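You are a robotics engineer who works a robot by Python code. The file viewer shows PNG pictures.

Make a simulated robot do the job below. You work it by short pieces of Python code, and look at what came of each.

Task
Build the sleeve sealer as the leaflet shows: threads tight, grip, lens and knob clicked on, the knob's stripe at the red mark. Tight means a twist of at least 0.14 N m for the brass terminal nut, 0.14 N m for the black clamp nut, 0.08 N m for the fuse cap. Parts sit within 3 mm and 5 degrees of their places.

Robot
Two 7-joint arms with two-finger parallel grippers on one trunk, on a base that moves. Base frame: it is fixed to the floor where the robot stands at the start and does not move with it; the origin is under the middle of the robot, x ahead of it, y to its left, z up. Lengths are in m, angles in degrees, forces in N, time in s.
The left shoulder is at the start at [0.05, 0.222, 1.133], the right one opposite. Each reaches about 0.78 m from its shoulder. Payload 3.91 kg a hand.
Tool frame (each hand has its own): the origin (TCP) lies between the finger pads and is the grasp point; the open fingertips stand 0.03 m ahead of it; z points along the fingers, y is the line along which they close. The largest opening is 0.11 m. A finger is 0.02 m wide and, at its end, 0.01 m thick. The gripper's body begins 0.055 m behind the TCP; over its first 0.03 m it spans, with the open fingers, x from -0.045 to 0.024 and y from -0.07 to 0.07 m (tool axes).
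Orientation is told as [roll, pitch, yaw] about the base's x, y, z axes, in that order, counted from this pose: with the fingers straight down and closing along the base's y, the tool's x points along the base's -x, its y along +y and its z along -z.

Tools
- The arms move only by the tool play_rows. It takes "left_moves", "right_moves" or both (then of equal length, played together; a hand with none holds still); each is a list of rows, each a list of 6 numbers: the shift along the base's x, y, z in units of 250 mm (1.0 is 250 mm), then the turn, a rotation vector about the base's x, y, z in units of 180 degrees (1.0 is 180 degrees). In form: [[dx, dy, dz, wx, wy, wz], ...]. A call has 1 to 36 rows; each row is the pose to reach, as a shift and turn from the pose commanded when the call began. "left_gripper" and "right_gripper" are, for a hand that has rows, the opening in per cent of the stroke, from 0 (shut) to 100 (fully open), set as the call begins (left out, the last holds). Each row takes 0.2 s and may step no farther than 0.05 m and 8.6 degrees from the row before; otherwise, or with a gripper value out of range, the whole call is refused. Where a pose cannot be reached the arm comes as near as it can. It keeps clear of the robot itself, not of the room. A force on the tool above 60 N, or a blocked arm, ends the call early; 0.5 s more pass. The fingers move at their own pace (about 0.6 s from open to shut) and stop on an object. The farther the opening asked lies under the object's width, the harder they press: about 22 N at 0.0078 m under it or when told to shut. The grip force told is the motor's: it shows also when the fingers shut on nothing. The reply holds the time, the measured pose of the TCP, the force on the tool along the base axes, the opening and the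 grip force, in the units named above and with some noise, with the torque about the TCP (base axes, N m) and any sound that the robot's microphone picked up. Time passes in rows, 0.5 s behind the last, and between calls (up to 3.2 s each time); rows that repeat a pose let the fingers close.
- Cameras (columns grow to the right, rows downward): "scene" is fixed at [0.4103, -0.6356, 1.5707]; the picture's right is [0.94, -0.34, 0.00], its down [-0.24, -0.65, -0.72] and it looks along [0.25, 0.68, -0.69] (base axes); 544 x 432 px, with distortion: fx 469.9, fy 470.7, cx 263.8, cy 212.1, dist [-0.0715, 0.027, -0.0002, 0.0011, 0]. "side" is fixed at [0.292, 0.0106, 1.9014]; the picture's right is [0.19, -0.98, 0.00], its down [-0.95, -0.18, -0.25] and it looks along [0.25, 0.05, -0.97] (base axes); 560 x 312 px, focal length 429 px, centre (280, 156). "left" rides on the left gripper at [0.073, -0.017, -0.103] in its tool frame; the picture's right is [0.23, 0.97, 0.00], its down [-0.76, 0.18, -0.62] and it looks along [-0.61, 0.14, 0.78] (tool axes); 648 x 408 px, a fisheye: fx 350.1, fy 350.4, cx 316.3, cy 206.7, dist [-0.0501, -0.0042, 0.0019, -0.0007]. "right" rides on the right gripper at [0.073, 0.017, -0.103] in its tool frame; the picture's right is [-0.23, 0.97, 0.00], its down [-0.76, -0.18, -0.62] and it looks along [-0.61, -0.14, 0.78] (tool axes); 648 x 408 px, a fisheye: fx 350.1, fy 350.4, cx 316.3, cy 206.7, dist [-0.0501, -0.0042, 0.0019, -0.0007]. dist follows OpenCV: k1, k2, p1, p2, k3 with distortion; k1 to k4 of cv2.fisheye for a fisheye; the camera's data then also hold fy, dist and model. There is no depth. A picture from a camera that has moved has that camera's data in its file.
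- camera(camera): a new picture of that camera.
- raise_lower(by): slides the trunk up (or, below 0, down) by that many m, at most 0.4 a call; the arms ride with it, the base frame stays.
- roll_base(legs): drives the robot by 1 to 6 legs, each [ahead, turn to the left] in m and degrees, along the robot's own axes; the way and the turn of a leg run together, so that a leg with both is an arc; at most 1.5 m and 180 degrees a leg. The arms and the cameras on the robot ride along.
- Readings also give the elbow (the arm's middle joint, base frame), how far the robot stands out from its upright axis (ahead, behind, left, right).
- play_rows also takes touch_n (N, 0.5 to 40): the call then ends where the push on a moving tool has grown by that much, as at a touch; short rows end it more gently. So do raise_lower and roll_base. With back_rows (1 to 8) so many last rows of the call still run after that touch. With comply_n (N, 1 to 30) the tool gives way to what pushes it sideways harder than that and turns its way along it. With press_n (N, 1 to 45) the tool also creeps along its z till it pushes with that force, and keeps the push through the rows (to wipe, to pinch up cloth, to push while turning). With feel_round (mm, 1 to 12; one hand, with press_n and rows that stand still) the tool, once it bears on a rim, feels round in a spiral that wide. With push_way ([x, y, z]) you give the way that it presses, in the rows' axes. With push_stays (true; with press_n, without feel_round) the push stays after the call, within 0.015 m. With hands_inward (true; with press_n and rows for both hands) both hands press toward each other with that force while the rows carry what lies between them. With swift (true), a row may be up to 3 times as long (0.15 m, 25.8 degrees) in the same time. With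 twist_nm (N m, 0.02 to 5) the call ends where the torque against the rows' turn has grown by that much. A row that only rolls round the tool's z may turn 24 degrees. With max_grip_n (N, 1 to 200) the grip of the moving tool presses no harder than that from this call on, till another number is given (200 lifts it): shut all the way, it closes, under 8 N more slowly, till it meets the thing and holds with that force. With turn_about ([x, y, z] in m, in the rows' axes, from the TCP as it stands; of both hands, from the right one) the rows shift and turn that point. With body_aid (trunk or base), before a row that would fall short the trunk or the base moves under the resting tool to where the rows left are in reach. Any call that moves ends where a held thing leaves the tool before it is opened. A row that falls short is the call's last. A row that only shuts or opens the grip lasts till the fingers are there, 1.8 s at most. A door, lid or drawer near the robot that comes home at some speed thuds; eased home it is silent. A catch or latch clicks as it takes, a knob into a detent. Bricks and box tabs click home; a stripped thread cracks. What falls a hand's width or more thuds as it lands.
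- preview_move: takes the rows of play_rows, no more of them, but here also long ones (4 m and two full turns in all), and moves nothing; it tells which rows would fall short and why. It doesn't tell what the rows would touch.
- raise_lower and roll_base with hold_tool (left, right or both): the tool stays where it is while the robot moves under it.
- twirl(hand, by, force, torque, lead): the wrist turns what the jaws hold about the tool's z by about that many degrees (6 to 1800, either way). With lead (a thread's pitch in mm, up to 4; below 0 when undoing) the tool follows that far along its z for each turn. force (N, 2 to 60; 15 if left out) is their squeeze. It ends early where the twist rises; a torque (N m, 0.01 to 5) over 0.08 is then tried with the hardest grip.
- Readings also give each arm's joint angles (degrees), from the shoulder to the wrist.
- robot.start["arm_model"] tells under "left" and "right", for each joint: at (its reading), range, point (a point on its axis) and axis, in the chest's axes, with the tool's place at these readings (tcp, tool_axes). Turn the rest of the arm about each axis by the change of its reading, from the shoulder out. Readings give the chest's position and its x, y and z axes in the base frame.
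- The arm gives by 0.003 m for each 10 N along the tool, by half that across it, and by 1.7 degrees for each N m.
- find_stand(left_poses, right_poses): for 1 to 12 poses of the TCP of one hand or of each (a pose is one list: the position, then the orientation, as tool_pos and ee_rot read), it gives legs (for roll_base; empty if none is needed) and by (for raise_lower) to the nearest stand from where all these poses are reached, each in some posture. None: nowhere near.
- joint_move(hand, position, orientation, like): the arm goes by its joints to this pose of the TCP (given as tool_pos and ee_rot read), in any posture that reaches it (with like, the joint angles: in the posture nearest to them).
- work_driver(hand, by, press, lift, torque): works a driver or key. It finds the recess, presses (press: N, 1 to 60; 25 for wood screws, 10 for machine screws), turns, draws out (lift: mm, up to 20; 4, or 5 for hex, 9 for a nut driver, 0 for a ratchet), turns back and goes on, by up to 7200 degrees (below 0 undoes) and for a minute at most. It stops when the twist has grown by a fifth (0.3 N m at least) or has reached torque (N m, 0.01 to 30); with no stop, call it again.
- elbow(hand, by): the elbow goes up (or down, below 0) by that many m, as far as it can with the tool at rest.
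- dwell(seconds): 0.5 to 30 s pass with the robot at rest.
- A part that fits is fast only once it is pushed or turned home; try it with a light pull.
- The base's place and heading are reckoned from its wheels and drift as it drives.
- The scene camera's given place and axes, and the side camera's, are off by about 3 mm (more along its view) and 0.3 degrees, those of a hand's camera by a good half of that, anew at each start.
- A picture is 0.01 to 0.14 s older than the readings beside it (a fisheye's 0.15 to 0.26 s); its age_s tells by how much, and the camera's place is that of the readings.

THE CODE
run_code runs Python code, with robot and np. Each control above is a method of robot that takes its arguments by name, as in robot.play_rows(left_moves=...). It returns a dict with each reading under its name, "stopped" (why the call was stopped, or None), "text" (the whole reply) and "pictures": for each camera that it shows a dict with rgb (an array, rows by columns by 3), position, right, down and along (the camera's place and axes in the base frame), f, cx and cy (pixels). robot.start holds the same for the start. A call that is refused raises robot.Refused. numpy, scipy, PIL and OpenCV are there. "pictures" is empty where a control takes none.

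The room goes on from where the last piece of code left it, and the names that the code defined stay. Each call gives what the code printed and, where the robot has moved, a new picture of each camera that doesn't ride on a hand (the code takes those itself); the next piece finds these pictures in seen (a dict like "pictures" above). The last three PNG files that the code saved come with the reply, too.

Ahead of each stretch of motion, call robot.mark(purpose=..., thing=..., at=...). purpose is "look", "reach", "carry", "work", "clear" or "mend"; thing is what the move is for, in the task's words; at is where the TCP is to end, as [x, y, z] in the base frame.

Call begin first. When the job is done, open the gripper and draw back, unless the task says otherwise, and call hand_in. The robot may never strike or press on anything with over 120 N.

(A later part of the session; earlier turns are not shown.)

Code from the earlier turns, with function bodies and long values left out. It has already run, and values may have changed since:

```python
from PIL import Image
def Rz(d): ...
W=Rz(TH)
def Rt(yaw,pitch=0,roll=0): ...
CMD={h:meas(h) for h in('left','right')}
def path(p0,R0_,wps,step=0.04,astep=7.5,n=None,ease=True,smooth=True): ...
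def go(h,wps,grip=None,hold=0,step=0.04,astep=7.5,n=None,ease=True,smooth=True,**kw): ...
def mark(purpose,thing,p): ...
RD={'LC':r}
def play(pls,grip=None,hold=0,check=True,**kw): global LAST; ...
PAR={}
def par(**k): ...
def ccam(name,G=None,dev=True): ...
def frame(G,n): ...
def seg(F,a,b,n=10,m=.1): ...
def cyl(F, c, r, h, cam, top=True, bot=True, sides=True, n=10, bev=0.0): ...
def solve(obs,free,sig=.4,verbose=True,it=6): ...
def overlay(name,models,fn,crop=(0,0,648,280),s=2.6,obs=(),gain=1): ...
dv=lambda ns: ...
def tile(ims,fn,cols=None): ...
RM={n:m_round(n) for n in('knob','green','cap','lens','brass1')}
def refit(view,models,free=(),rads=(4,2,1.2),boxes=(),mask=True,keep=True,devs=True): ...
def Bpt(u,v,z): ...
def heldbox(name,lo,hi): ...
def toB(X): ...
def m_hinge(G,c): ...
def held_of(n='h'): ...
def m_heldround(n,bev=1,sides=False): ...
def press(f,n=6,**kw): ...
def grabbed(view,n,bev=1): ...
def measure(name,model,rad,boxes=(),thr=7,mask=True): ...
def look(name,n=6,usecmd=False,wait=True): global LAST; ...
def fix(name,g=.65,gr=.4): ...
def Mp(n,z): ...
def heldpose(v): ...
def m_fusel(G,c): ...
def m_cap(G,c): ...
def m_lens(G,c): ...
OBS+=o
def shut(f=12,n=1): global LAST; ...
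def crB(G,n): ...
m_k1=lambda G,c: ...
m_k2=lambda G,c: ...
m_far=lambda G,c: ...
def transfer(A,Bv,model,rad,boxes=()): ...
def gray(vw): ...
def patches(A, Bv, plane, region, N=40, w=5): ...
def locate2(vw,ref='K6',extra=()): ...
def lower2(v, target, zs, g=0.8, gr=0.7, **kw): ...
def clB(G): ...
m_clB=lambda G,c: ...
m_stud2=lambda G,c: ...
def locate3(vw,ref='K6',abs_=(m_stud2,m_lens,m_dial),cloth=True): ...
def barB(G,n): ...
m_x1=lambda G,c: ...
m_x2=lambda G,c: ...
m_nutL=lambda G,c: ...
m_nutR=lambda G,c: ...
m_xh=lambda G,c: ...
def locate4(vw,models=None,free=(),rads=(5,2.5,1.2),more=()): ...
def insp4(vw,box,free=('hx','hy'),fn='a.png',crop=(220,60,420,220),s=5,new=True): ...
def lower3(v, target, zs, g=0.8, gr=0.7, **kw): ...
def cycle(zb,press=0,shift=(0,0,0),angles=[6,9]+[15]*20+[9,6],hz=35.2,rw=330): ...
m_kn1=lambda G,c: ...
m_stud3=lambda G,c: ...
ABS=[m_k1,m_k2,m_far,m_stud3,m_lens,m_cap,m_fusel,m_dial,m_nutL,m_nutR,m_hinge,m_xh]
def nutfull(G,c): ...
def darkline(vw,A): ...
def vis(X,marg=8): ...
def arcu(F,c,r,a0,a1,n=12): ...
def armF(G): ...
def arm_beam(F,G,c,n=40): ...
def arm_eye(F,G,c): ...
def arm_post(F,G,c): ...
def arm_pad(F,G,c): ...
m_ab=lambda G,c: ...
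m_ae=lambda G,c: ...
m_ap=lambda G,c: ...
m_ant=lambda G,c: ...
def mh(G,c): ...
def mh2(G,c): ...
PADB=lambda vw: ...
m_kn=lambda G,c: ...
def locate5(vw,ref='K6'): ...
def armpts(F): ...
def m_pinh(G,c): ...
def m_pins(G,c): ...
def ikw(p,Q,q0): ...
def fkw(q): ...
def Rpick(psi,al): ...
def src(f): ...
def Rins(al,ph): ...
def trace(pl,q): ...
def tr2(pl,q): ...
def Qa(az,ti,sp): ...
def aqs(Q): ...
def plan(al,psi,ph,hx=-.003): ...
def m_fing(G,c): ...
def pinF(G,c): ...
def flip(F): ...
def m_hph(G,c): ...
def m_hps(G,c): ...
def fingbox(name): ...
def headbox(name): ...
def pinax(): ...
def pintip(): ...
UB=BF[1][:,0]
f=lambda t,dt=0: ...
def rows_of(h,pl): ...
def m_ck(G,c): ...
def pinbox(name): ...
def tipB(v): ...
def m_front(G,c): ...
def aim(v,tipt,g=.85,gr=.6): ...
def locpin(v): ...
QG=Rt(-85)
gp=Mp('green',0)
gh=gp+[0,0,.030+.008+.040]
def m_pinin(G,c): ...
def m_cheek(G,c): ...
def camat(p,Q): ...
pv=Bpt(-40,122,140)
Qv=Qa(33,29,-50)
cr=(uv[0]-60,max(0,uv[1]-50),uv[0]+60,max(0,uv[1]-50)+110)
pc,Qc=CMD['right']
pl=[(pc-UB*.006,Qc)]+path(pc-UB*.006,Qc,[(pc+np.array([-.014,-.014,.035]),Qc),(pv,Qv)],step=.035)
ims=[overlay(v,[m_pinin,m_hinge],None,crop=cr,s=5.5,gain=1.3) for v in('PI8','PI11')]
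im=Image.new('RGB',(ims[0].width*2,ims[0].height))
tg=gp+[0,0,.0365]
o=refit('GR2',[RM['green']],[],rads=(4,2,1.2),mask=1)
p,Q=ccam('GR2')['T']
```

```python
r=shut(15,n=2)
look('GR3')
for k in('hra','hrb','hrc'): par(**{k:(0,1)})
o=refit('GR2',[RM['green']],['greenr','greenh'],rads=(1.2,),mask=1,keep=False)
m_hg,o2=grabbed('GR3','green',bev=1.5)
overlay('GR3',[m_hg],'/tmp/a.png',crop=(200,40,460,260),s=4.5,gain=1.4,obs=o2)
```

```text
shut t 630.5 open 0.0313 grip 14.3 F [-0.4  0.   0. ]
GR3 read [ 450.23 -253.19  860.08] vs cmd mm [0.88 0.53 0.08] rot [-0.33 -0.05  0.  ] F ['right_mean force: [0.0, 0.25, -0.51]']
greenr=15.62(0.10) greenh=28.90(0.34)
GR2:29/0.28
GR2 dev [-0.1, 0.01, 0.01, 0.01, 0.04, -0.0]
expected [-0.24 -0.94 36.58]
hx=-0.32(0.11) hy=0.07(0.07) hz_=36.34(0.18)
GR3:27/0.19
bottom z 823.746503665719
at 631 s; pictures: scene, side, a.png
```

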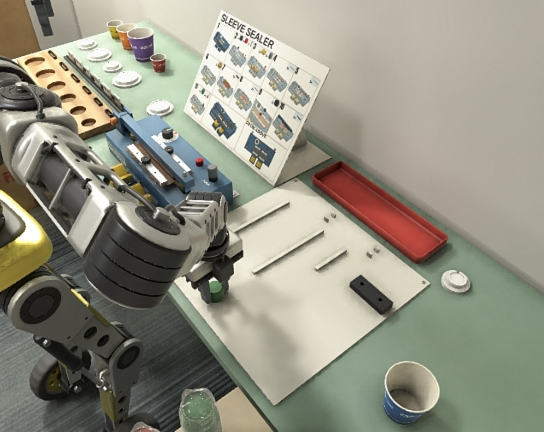

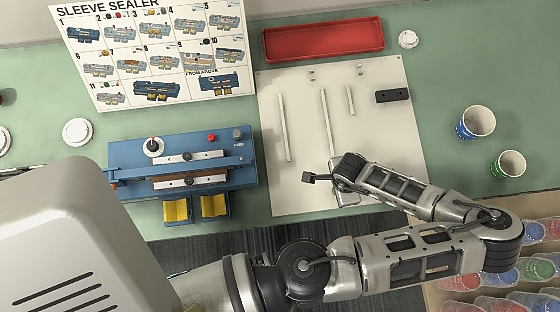

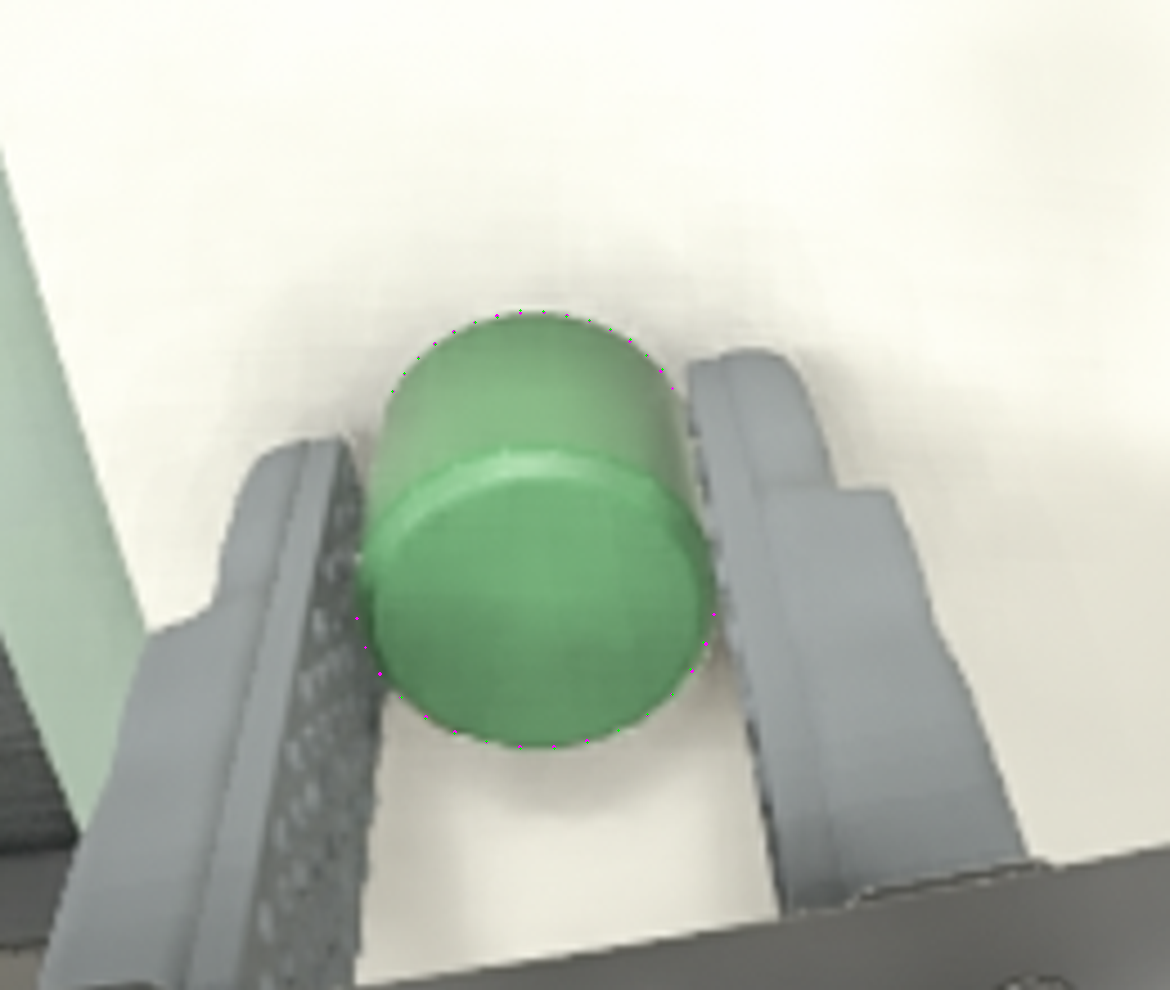

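```python
pc,Qc=CMD['right']; QH=Rt(-88)
hv=Bpt(0,-129.2-26,76)-QH@held_of()
mark('carry','green grip',Bpt(0,-129.2,50)-QH@held_of())
pl=[(pc,Qc),(pc+[0,0,.006],Qc)]+path(pc+[0,0,.006],Qc,[(pc+[.008,.008,.05],Qc),(np.array([.505,-.15,.985]),QH),(hv,QH)])
for p,Q in pl: print(toB(p+Q@held_of()).round(0),end='')
r=play({'right':pl},{'right':0},max_grip_n=200)
look('GR4')
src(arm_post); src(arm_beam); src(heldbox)
par(ou=(0,2),ov=(-129.2,1.5),oz0=(49.2,1),oz1=(60.5,1),orr=(3.9,.3),oy=(0,.5),oe=(-150,2),ow=(11,.2))
def m_post(G,c): return cyl(frame(G,'B'),(G['ou'],G['ov'],G['oz0']),G['orr'],G['oz1']-G['oz0'],c,bev=.8,n=8)
def m_beam(G,c):
    B=frame(G,'B'); F=(B[0]+B[1]@np.array([G['ou'],G['ov'],G['oz0']]),B[1]@Rz(G['oy']))
    return [seg(F,(s*G['ow'],-18,0),(s*G['ow'],120,0),16) for s in(1,-1)]+[seg(F,(-10,G['oe']-G['ov'],0),(10,G['oe']-G['ov'],0),6)]
overlay('GR4',[m_hg,m_post,m_beam]+list(ABS),'/tmp/a.png',crop=(0,0,648,300),s=2.2,gain=1.3)
```

```text
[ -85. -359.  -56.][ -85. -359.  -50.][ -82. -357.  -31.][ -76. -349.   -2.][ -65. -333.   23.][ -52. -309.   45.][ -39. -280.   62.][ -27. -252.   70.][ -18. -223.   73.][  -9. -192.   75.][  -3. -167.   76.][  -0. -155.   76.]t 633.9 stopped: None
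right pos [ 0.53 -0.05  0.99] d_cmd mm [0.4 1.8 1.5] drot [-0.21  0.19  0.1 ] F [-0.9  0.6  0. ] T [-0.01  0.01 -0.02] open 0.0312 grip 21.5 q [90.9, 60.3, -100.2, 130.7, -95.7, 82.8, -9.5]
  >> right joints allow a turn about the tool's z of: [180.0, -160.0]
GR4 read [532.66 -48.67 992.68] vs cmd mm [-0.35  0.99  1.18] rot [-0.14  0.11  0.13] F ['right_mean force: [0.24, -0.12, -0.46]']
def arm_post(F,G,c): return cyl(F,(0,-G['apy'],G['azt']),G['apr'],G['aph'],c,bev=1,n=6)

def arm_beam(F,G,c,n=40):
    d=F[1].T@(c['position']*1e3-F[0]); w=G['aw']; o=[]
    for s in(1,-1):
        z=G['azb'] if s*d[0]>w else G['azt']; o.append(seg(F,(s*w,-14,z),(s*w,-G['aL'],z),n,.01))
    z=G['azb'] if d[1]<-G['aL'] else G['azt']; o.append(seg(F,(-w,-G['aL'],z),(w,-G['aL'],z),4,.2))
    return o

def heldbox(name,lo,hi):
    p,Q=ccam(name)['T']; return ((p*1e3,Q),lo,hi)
at 634 s; pictures: scene, side, a.png
```

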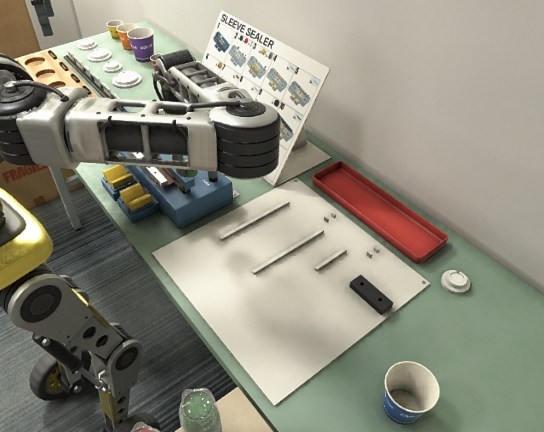

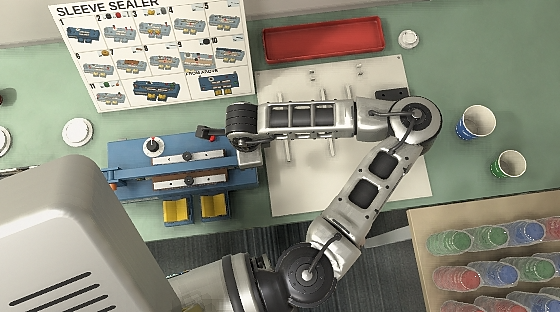

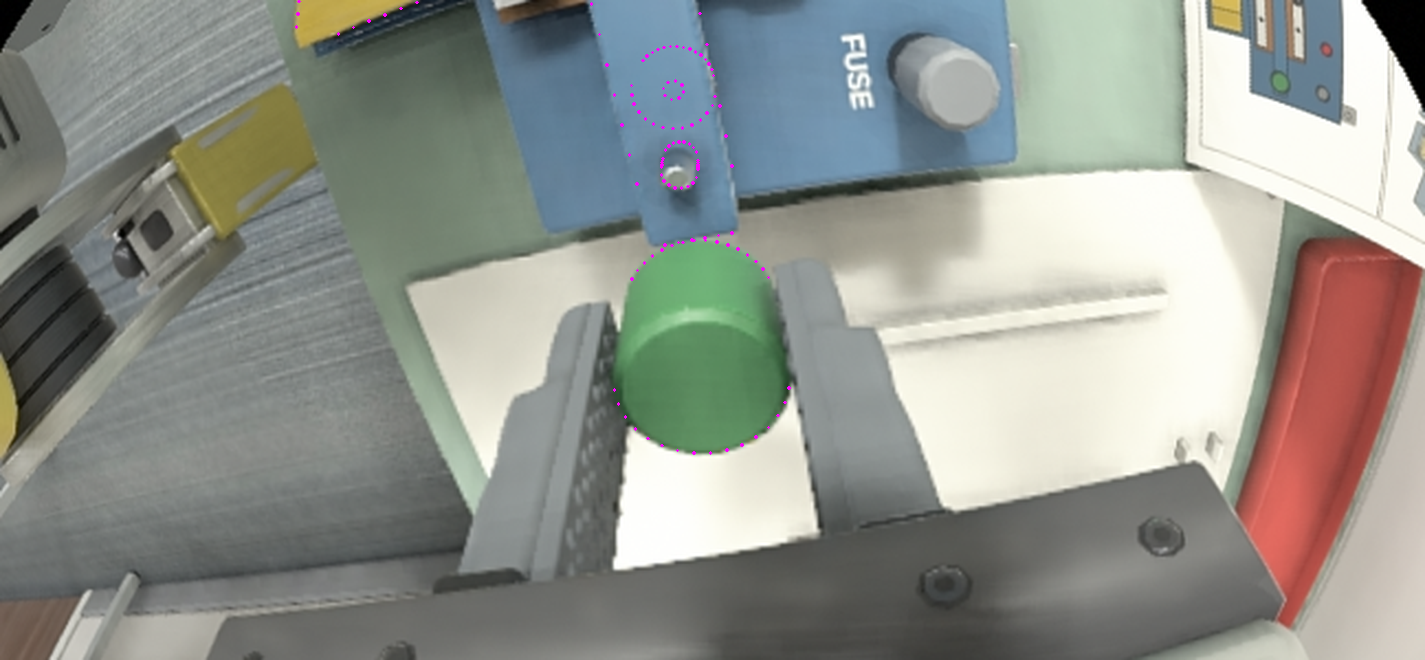

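```python
print(ABS)
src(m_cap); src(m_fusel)
overlay('GR4',[m_hg,m_post,m_beam,m_cap,m_fusel],'/tmp/a.png',crop=(230,0,480,130),s=5.5,gain=1.3)
overlay('GR4',[m_post],'/tmp/b.png',crop=(288,55,328,100),s=22,gain=1.)
```

```text
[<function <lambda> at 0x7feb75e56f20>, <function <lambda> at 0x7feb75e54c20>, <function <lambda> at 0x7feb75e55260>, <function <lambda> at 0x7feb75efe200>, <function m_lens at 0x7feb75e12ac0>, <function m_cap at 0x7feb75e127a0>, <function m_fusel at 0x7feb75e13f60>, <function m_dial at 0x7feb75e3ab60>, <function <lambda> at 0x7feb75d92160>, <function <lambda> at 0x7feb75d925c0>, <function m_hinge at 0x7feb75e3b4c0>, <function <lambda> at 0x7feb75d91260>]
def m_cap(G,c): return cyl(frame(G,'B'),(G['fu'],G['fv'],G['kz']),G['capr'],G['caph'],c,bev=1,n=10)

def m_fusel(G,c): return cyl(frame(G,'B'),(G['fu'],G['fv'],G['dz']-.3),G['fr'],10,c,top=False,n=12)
at 634 s; pictures: a.png, b.png
```

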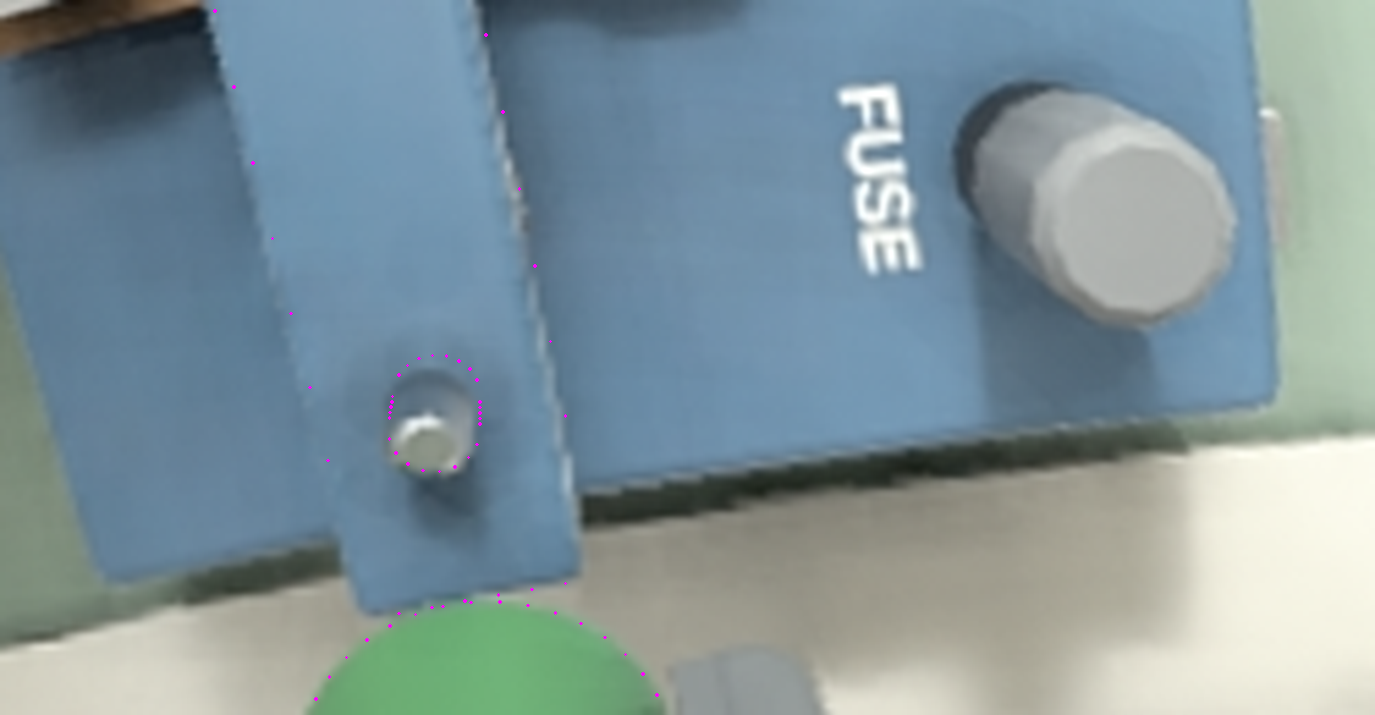

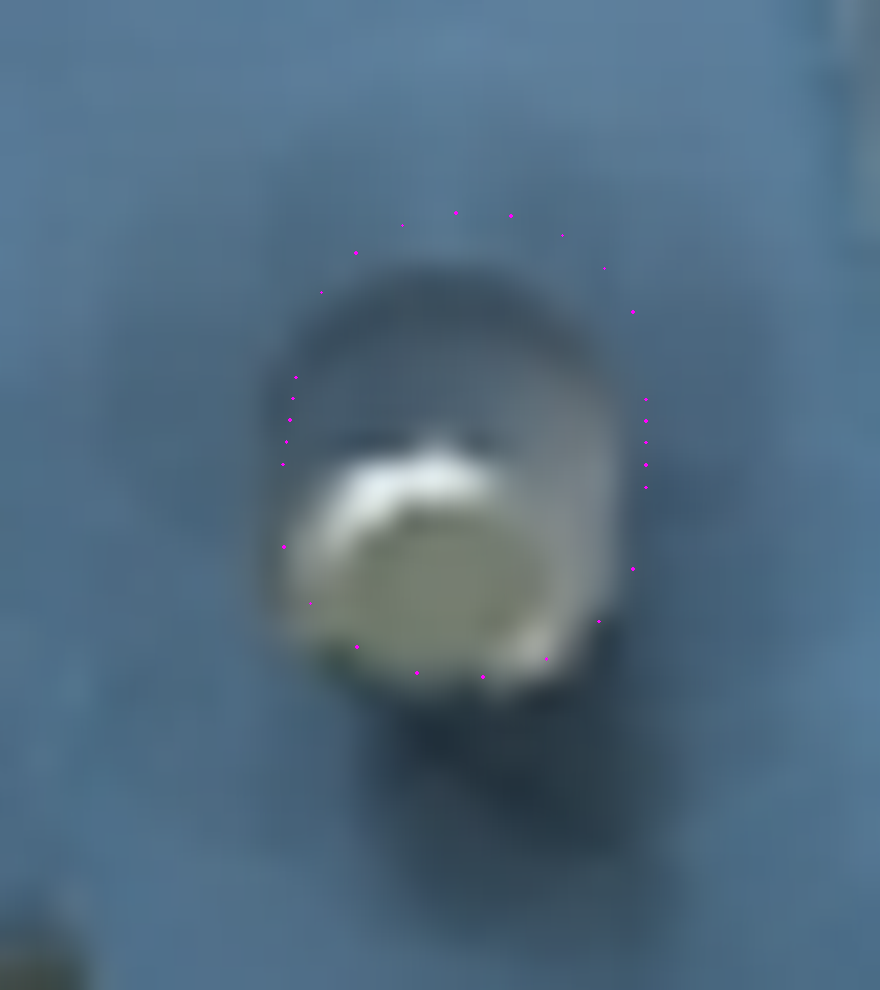

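```python
par(fu=(70,2),fv=(-125,2))
oo=[x for x in OBS if x.get('model') in(m_cap,m_fusel)]; print(len(oo))
solve(oo,['fu','fv'])
def m_deck(G,c):
    F=frame(G,'B'); z=G['dz']-1
    return [seg(F,(G['ku0'],G['kv0']+4,z),(G['ku0'],-60,z),14),seg(F,(G['ku1'],G['kv0']+4,z),(G['ku1'],-60,z),14),seg(F,(-44,G['kv0'],z),(-18,G['kv0'],z),6),seg(F,(22,G['kv0'],z),(94,G['kv0'],z),14)]
assert not any(k in PAR for k in('ku0','ku1','kv0'))
par(ku0=(-49,2),ku1=(99,2),kv0=(-159,2))
hb=lambda v:[heldbox(v,(-16,-16,6),(16,16,38))]
for rad in(4,2,1.2):
    o=[measure('GR4',m,rad,hb('GR4'),mask=2,thr=5) for m in(m_cap,m_fusel,m_deck,m_beam)]
    solve(o,dv(['GR4'])+['ku0','ku1','kv0','ou','oe','oy','ow'],verbose=rad<2)
print([round(PAR[k],2) for k in dv(['GR4'])])
PAR['ov']=-130.1
for rad in(2,1.2):
    op=[measure('GR4',m,rad,hb('GR4'),mask=2,thr=4) for m in(m_post,m_beam)]; solve(op,['ou','ov','orr','oz1','oe','oy','ow'],verbose=rad<2)
oG4=o[:3]+op
oh=refit('GR4',[m_hg],['hx','hy','hz_'],rads=(2,1.2),mask=1,keep=False,devs=False)
print('held in B',heldpose('GR4'))
overlay('GR4',[m_hg,m_post,m_beam,m_cap,m_fusel,m_deck],'/tmp/a.png',crop=(210,0,480,130),s=5.2,gain=1.3,obs=oG4)
overlay('GR4',[m_post],'/tmp/b.png',crop=(288,55,328,100),s=22,gain=1.,obs=op)
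```

```text
2
fu=69.84(0.08) fv=-124.81(0.08)
J4:16/0.17  J4:9/0.19
ku0=-48.79(0.26) ku1=98.64(0.16) kv0=-158.95(0.13) ou=-0.30(0.20) oe=-150.00(2.00) oy=-0.29(0.25) ow=11.15(0.07)
GR4:30/0.18  GR4:22/0.19  GR4:38/0.16  GR4:12/0.29
[0.28, -0.06, -0.86, 0.01, -0.04, -0.11]
ou=-0.42(0.05) ov=-130.02(0.11) orr=3.84(0.06) oz1=59.53(0.56) oe=-150.00(2.00) oy=-0.67(0.17) ow=11.23(0.06)
GR4:25/0.18  GR4:13/0.17
hx=-0.17(0.12) hy=0.15(0.07) hz_=35.98(0.19)
GR4:27/0.20
held in B (array([  -0.03, -154.2 ,   76.68]), array([ -0.08,  -0.13, -88.36]))
at 634 s; pictures: a.png, b.png
```

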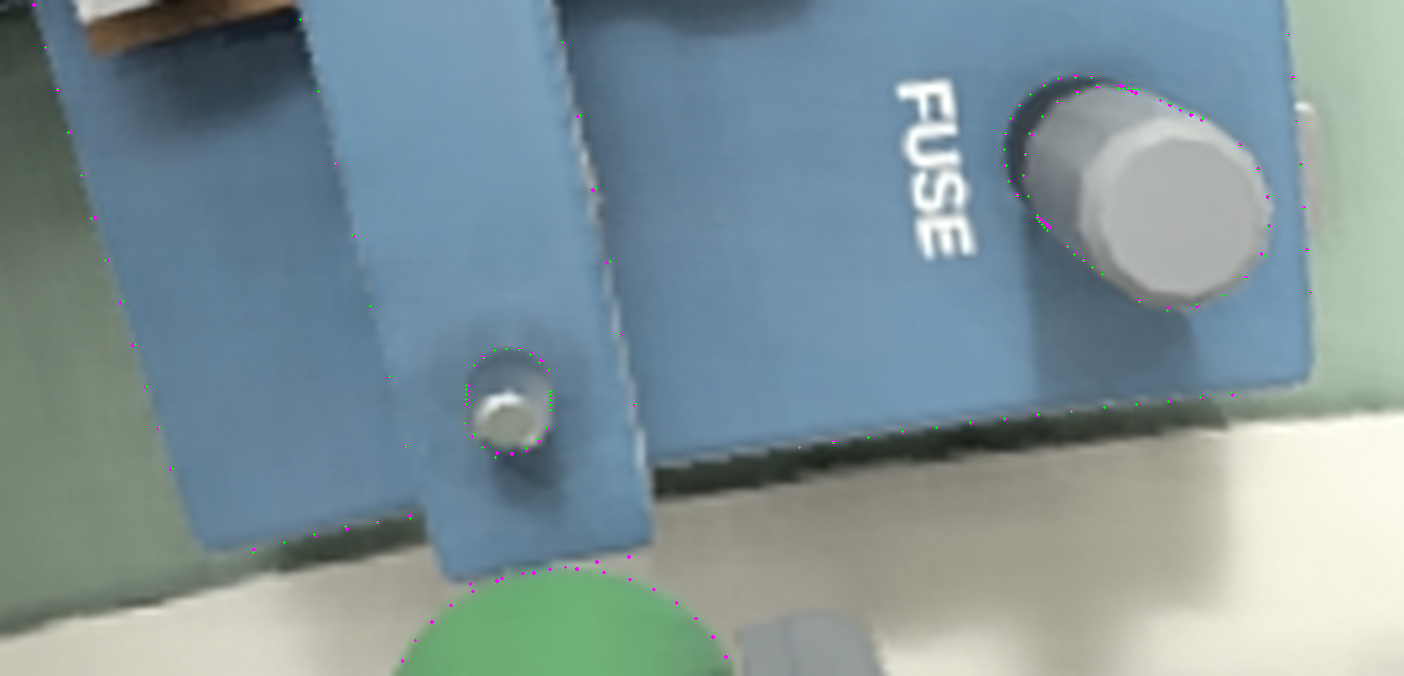

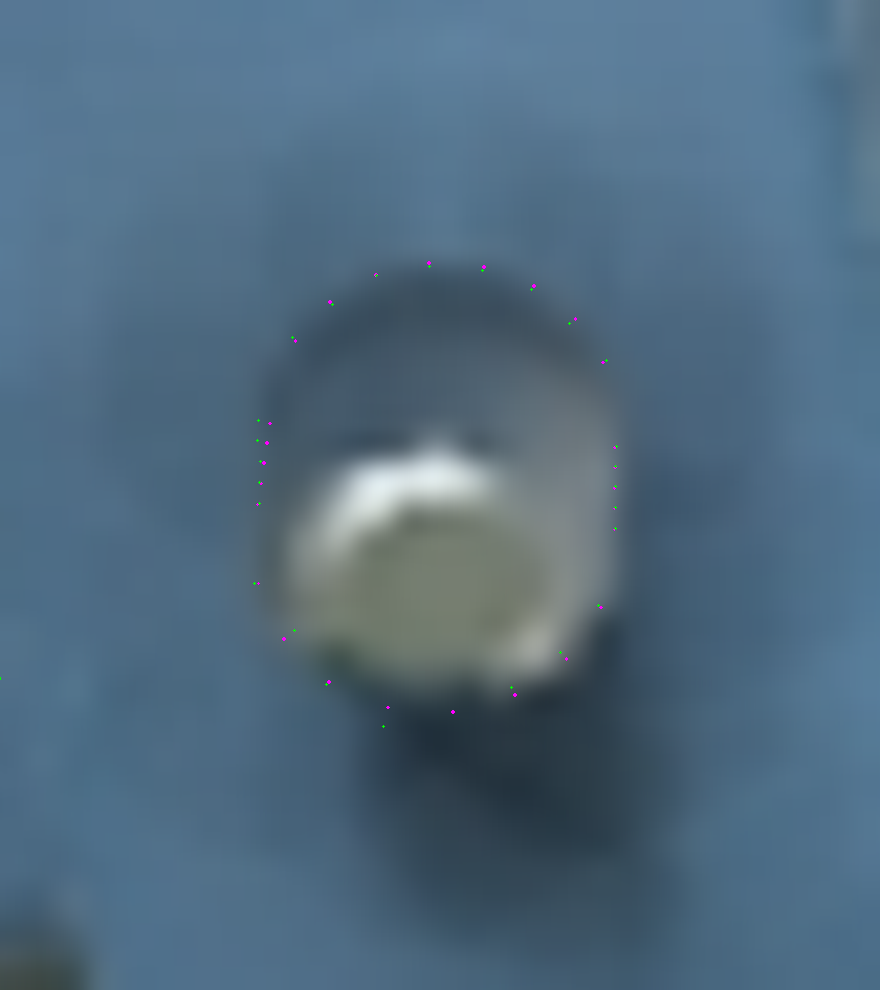

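```python
PT=np.array([PAR['ou'],PAR['ov']])
pc,Qc=CMD['right']; b=toB(pc+Qc@held_of()); print(b)
tp=lambda u,v,z:Bpt(u,v,z)-Qc@held_of()
r=play({'right':[(tp(PT[0],PT[1]-12,73),Qc),(tp(PT[0],PT[1]-3,68),Qc),(tp(PT[0],PT[1]-.6,64.5),Qc),(tp(PT[0],PT[1]-.6,63.3),Qc)]})
look('GR5')
def locg(v):
    for rad in(3,1.2):
        o=[measure(v,m,rad,hb(v),mask=2,thr=5) for m in(m_cap,m_fusel,m_deck,m_beam,m_lens)]
        solve(o,dv([v]),verbose=rad<2)
    print([round(PAR[k],2) for k in dv([v])])
    oh=refit(v,[m_hg],['hx','hy','hz_'],rads=(2.5,1.2),mask=1,keep=False,devs=False)
    print('held in B',heldpose(v),'post',PT)
    overlay(v,[m_hg,m_beam,m_cap,m_fusel,m_deck,m_lens],'/tmp/a.png',crop=(200,0,500,220),s=4.4,gain=1.3,obs=o+oh)
    return o
oG5=locg('GR5')
```

```text
[   0.08 -155.05   76.35]
t 635.4 stopped: None
right pos [ 0.53 -0.02  0.98] d_cmd mm [-0.6  0.9  1. ] drot [-0.1  0.1  0.1] F [ 0.4 -0.  -0.5] T [-0.01 -0.03 -0.02] open 0.0312 grip 21.7 q [90.6, 54.5, -102.4, 128.7, -97.2, 80.6, -5.4]
  >> right joints allow a turn about the tool's z of: [170.0, -160.0]
GR5 read [532.15 -24.81 979.61] vs cmd mm [-0.2   0.42  1.16] rot [-0.11  0.16  0.14] F ['right_mean force: [0.31, 0.16, -0.3]']

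GR5:30/0.18  GR5:21/0.14  GR5:37/0.28  GR5:14/0.25
[0.81, 0.43, -0.25, -0.28, -0.06, -0.06]
hx=0.10(0.11) hy=0.25(0.07) hz_=35.73(0.19)
GR5:27/0.28
held in B (array([   0.23, -129.74,   64.47]), array([ -0.11,  -0.39, -88.3 ])) post [  -0.42 -130.02]
at 636 s; pictures: scene, side, a.png
```

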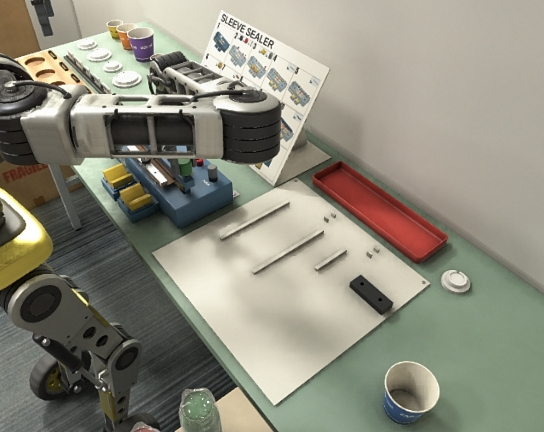

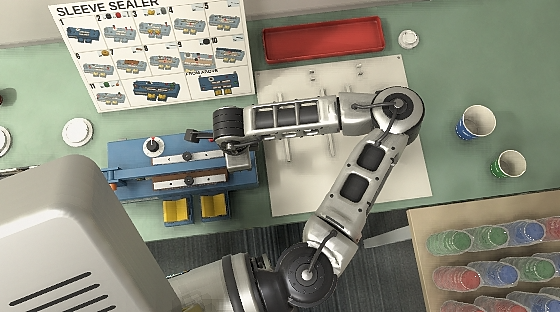

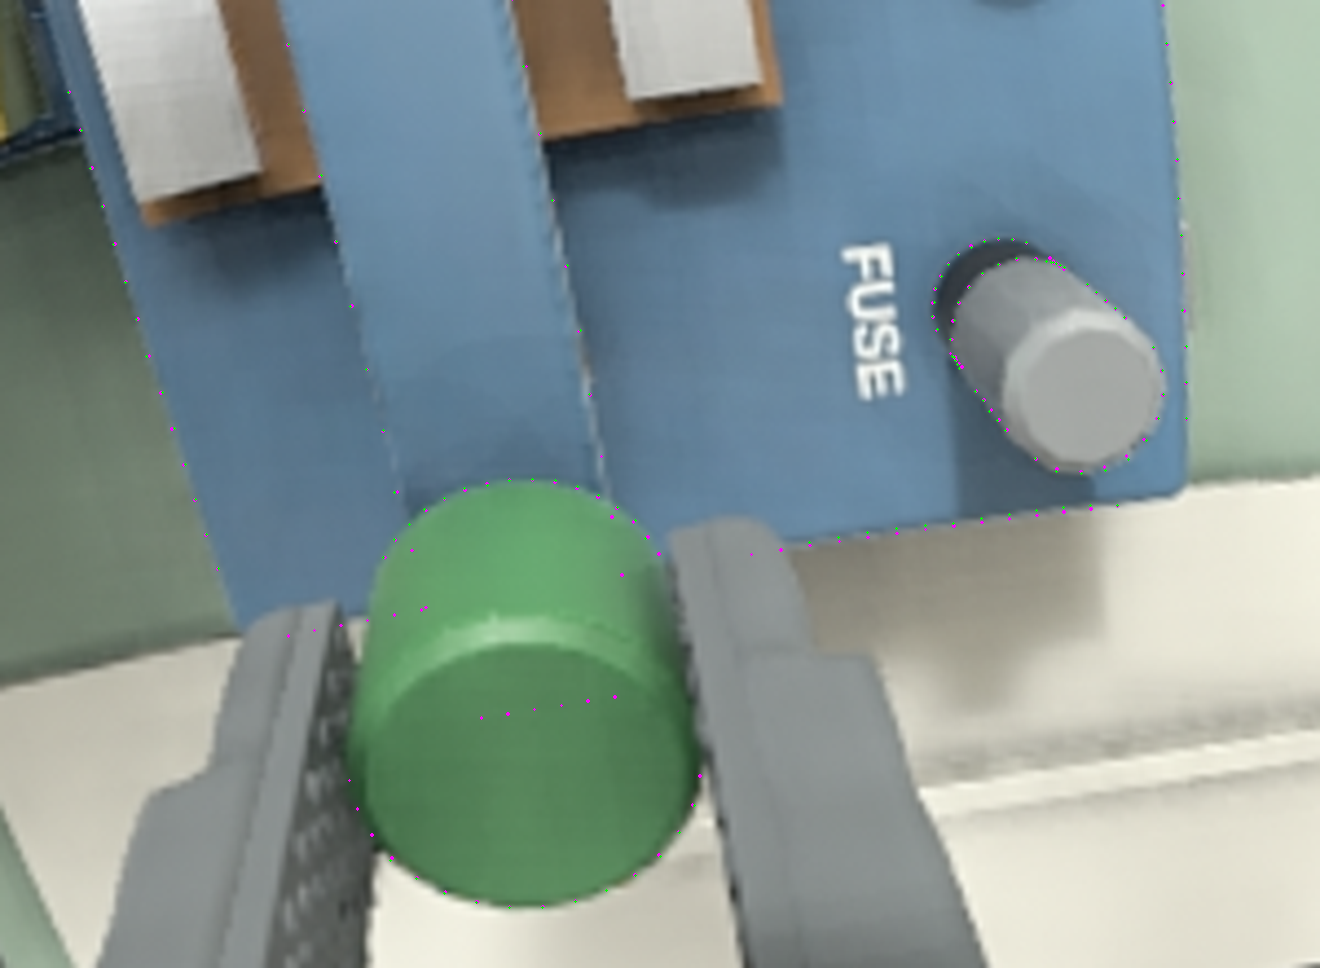

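```python
mark('carry','green grip',Bpt(PT[0],PT[1],50)-QH@held_of())
r=lower3('GR5',(PT[0],PT[1]+.2),(62,60,58,56,54,52,50.5,49.3),g=.8,gr=0,touch_n=3)
look('GR6',wait=False); oG6=locg('GR6')
```

```text
shift [-0.52 -0.06] rot [ 0. -0.  0.]
t 638.1 stopped: stopped in row 8 (right hand): the force on the tool changed by as much as was asked; the commanded pose now lies on the row's line, as far along as the tool got
right pos [ 0.53 -0.03  0.97] d_cmd mm [1.  0.2 3.7] drot [-0.3   0.09  0.1 ] F [-0.4  0.4 -1.5] T [-0.04  0.01 -0.05] open 0.0312 grip 21.4 q [88.8, 54.2, -103.4, 128.3, -99.4, 79.5, -5.1]
  >> right joints allow a turn about the tool's z of: [180.0, -160.0]
  >> heard: snap
  >> stopped in row 8 (right hand): the force on the tool changed by as much as was asked; the commanded pose now lies on the row's line, as far along as the tool got
   synced [ 0.53 -0.03  0.97]
held (by readings) in B [  -0.66 -130.59   51.74]
GR6 read [532.09 -25.31 966.63] vs cmd mm [0. 0. 0.] rot [0. 0. 0.] F ['heard: snap']

GR6:30/0.32  GR6:22/0.27  GR6:34/0.25  GR6:13/0.19
[0.24, 0.71, -0.14, -0.18, 0.04, -0.19]
hx=-0.08(0.12) hy=0.27(0.08) hz_=35.89(0.19)
GR6:27/0.31
held in B (array([  -0.42, -130.18,   51.43]), array([ -0.18,  -0.45, -88.46])) post [  -0.42 -130.02]
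at 638 s; pictures: scene, side, a.png
```

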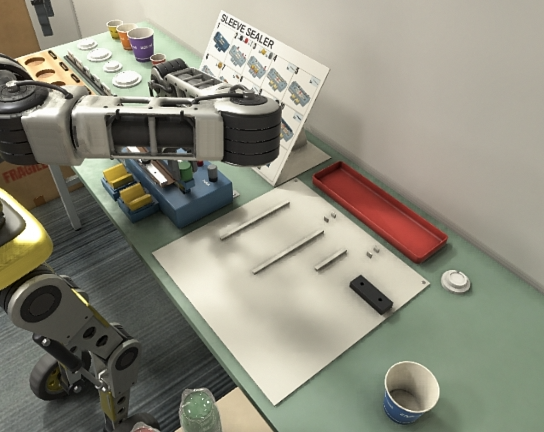

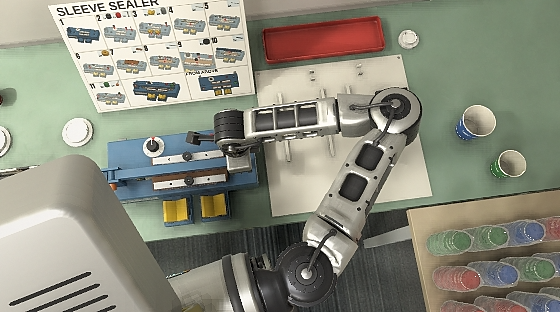

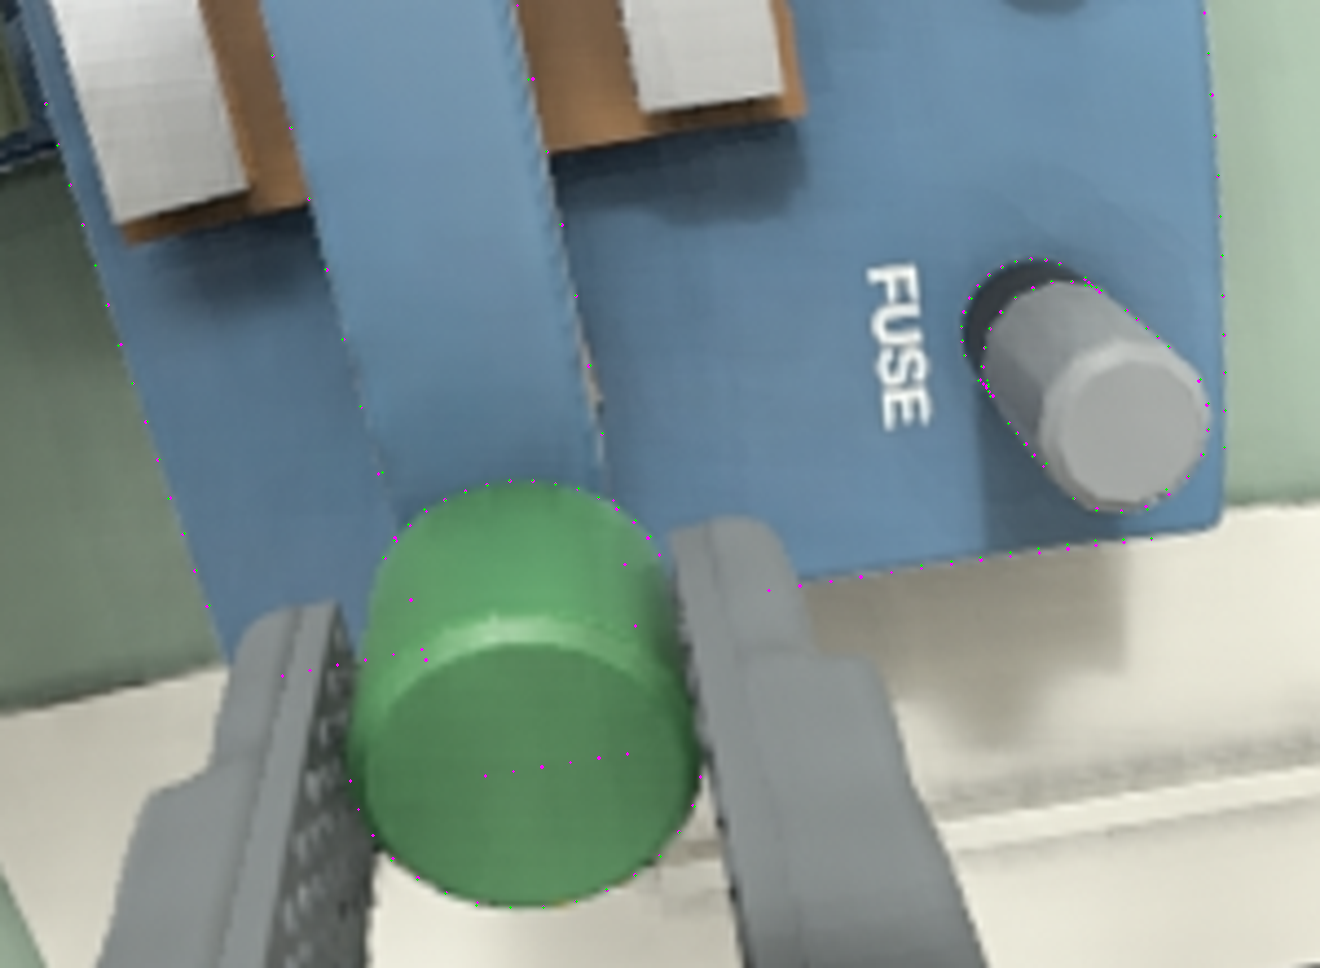

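```python
r=robot.dwell(seconds=1); LAST=r; print(W.T@np.array(r['right_mean force']), [l for l in r['text'].split('\n') if 'heard' in l])
for v in('GR3','GR4','GR5'): print(v,W.T@np.array(RD[v]['right_mean force']))
look('GR7',wait=False); oG7=locg('GR7')
```

```text
[-0.03 -0.19 -1.36] []
GR3 [ 0.08  0.24 -0.51]
GR4 [ 0.19 -0.19 -0.46]
GR5 [ 0.34  0.06 -0.3 ]
GR7 read [532.22 -25.28 966.67] vs cmd mm [0.13 0.02 0.04] rot [ 0.05 -0.    0.01] F ['right_mean force: [0.03, -0.19, -1.36]']

GR7:30/0.25  GR7:22/0.26  GR7:34/0.25  GR7:12/0.13
[0.13, 0.53, -0.24, -0.24, -0.02, -0.16]
hx=-0.07(0.12) hy=0.27(0.07) hz_=35.87(0.19)
GR7:27/0.30
held in B (array([  -0.37, -130.33,   51.39]), array([ -0.12,  -0.46, -88.42])) post [  -0.42 -130.02]
at 639 s; pictures: scene, side, a.png
```

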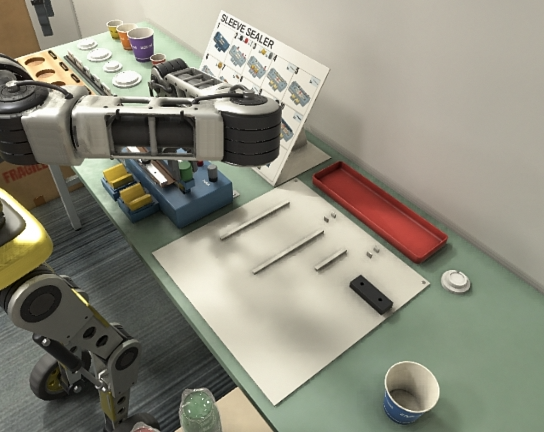

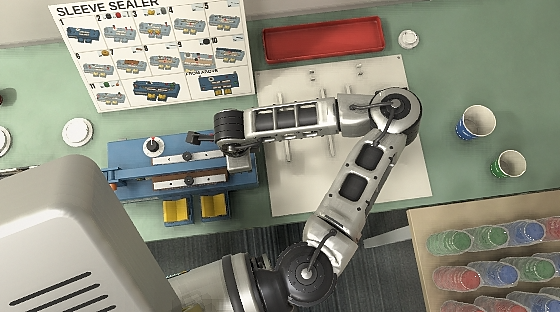

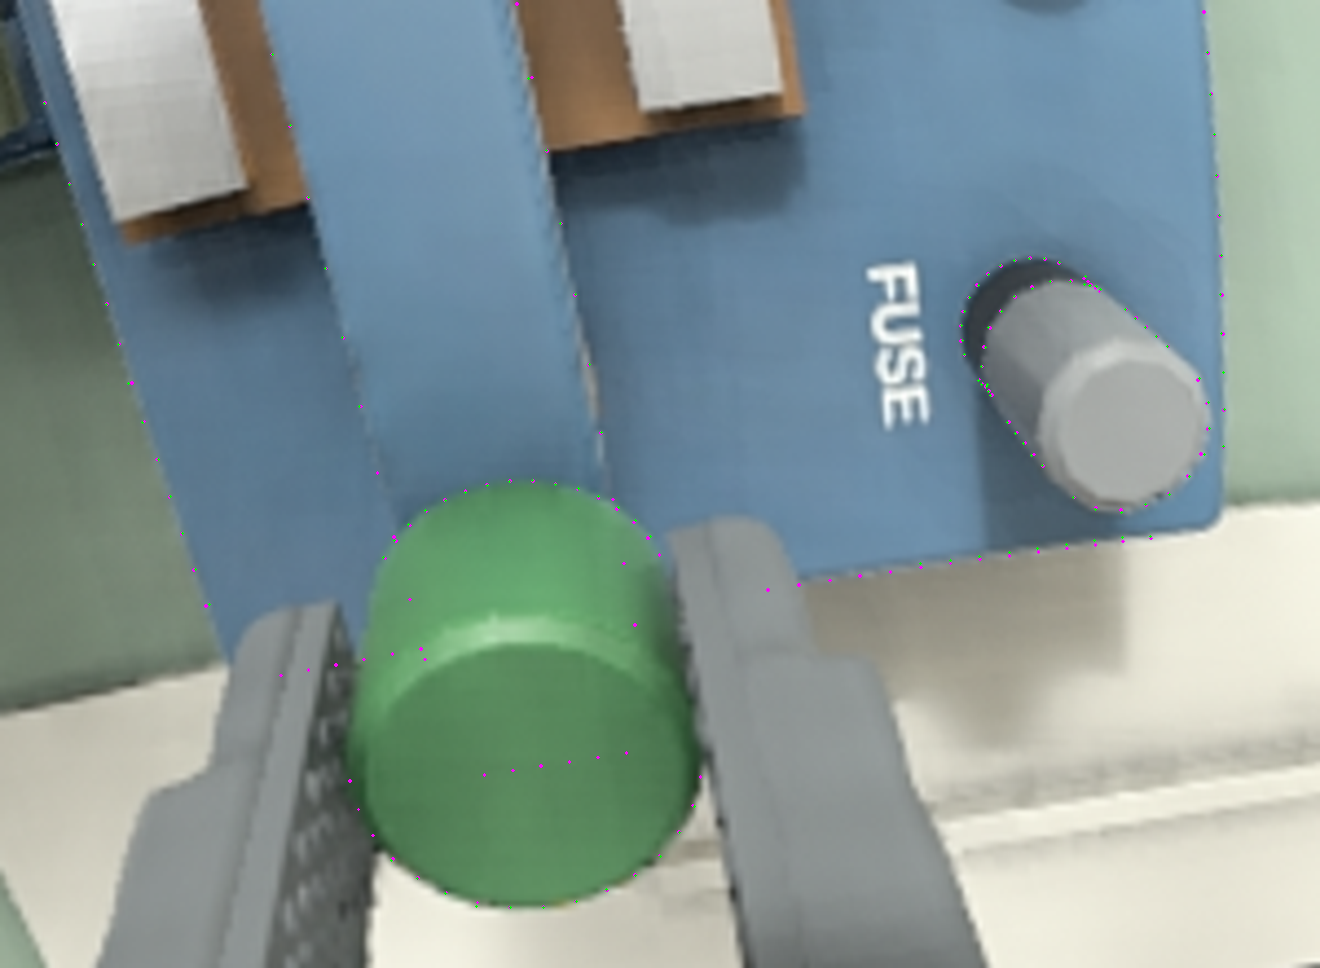

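```python
mark('work','green grip',Bpt(PT[0],PT[1],49)-QH@held_of())
r=press(8,n=7)
look('GR8',wait=False); print(W.T@np.array(r['right_force']),r.get('right_mean force')); oG8=locg('GR8')
```

```text
t 640.8 stopped: None
right pos [ 0.53 -0.02  0.97] d_cmd mm [1.1 0.3 0.1] drot [ 0.17 -0.13  0.19] F [-0.5 -1.4  6.7] T [-0.03  0.03  0.01] open 0.0312 grip 21.6 q [88.6, 54.3, -103.3, 128.2, -99.6, 79.4, -5.3]
  >> left_mean force: [-0.05, -0.19, 0.03]
  >> right_mean force: [-0.2, -1.96, 7.14]
  >> right joints allow a turn about the tool's z of: [180.0, -170.0]
   synced [ 0.53 -0.03  0.97]
GR8 read [532.59 -25.25 965.98] vs cmd mm [0. 0. 0.] rot [0. 0. 0.] F ['right_mean force: [-0.2, -1.96, 7.14]']
[-0.46 -1.43  6.7 ] [-0.2, -1.96, 7.14]

GR8:28/0.15  GR8:22/0.21  GR8:34/0.23  GR8:13/0.11
[-0.16, 0.57, 0.22, -0.18, -0.11, -0.18]
hx=-0.10(0.11) hy=0.18(0.07) hz_=35.88(0.19)
GR8:27/0.21
held in B (array([  -0.27, -130.17,   51.15]), array([  0.06,  -0.29, -88.25])) post [  -0.42 -130.02]
at 641 s; pictures: scene, side, a.png
```

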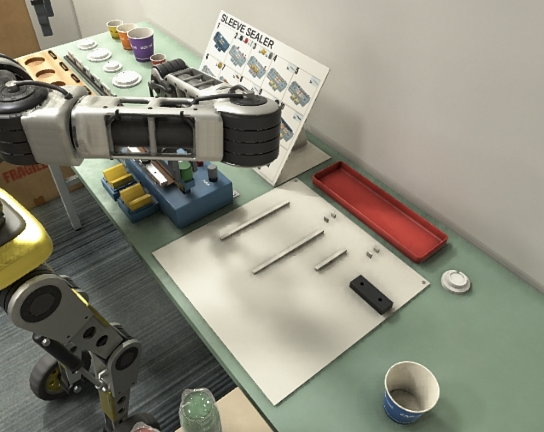

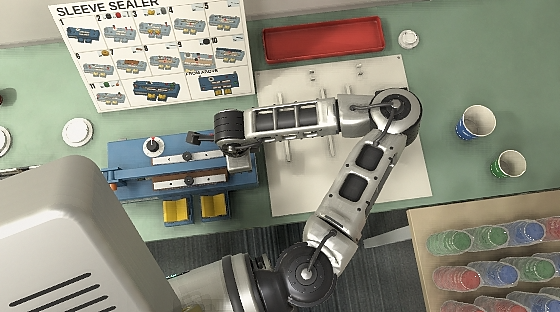

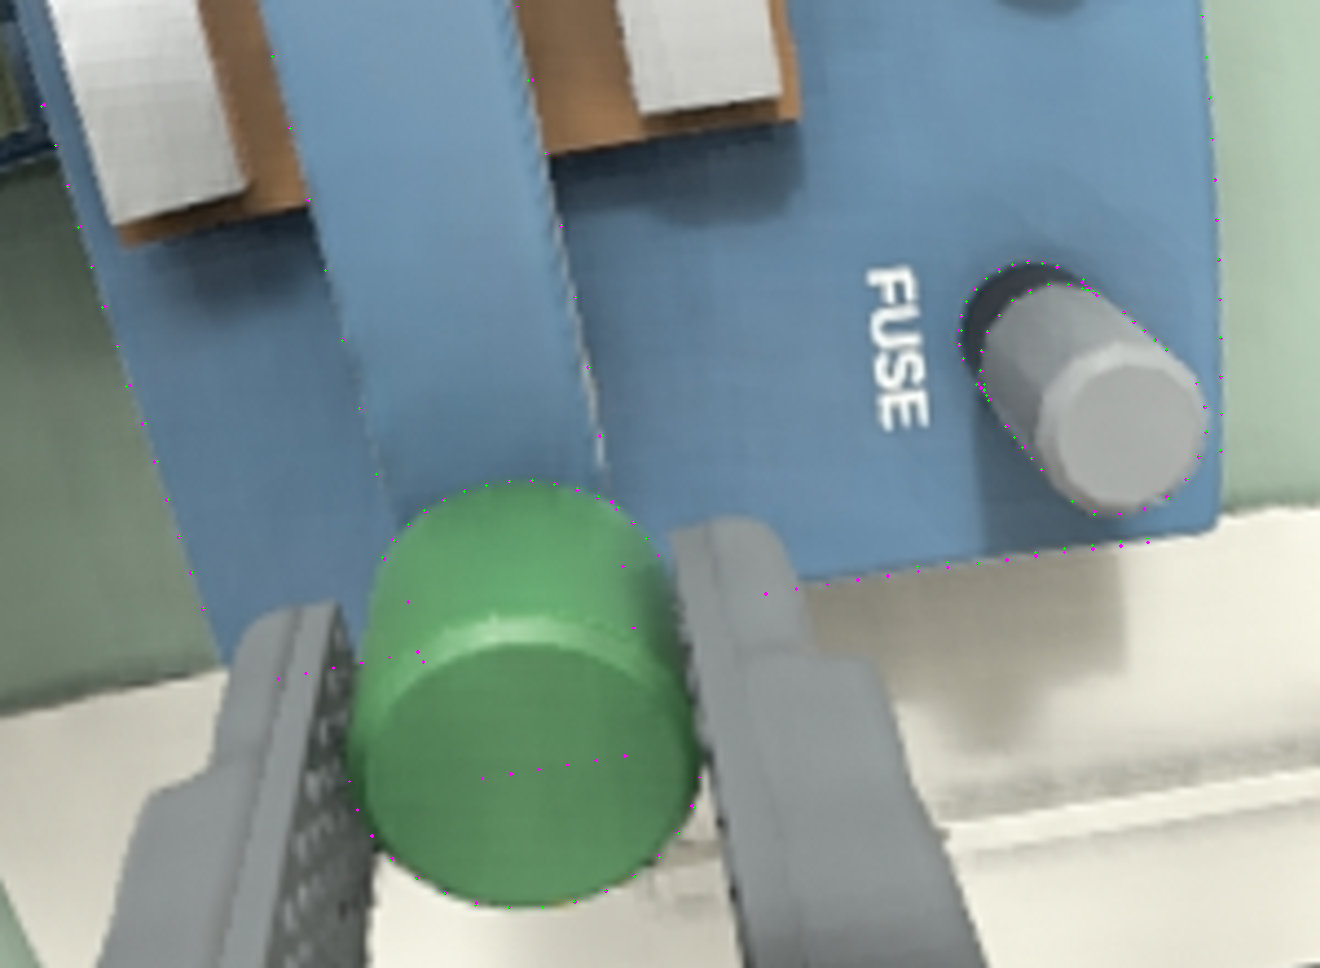

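```python
par(ez=(49.5,2),ez0=(49,2),eu0=(-.5,1))
def m_beam2(G,c):
    B=frame(G,'B'); o=[]
    for s in(1,-1): o.append(seg(B,(G['eu0']+s*11,150,G['ez0']),(G['ou']+s*11,-148,G['ez']),40,.02))
    return o
print({k:round(PAR[k],2) for k in('azt','azb','aw','aL','apy','aph','apr')})
for rad in(3,1.5):
    ob=[measure(v,m_beam2,rad,fingbox(v),mask=2,thr=3) for v in('PI8','PI11')]
    solve(ob,['ez','ez0'])
overlay('PI11',[m_beam2,m_post],'/tmp/a.png',crop=(40,150,220,330),s=6,gain=1.2,obs=ob)
par(oz0=(50,2),oz1=(61,2),ov=(-130,1),ou=(-.42,.1))
for rad in(2,1.2):
    op2=[measure(v,m_post,rad,fingbox(v),mask=2,thr=4) for v in('PI8','PI11')]; solve(op2+op[:1],['ou','ov','oz0','oz1'])
overlay('PI11',[m_beam2,m_post],'/tmp/b.png',crop=(45,280,105,330),s=16,gain=1.2,obs=op2)
```

```text
{'azt': 8.4, 'azb': -10.1, 'aw': 10.9, 'aL': 324.98, 'apy': 304.24, 'aph': 11.48, 'apr': 3.92}
ez=50.35(0.12) ez0=51.68(0.09)
PI8:57/0.33  PI11:55/0.26
ez=50.34(0.11) ez0=51.76(0.09)
PI8:55/0.24  PI11:57/0.24
ou=-0.40(0.05) ov=-129.72(0.10) oz0=50.72(0.17) oz1=60.18(0.46)
PI8:5/0.41  PI11:7/0.20  GR4:25/0.13
ou=-0.41(0.05) ov=-129.75(0.10) oz0=50.61(0.18) oz1=60.10(0.46)
PI8:4/0.38  PI11:7/0.23  GR4:25/0.13
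at 641 s; pictures: a.png, b.png
```

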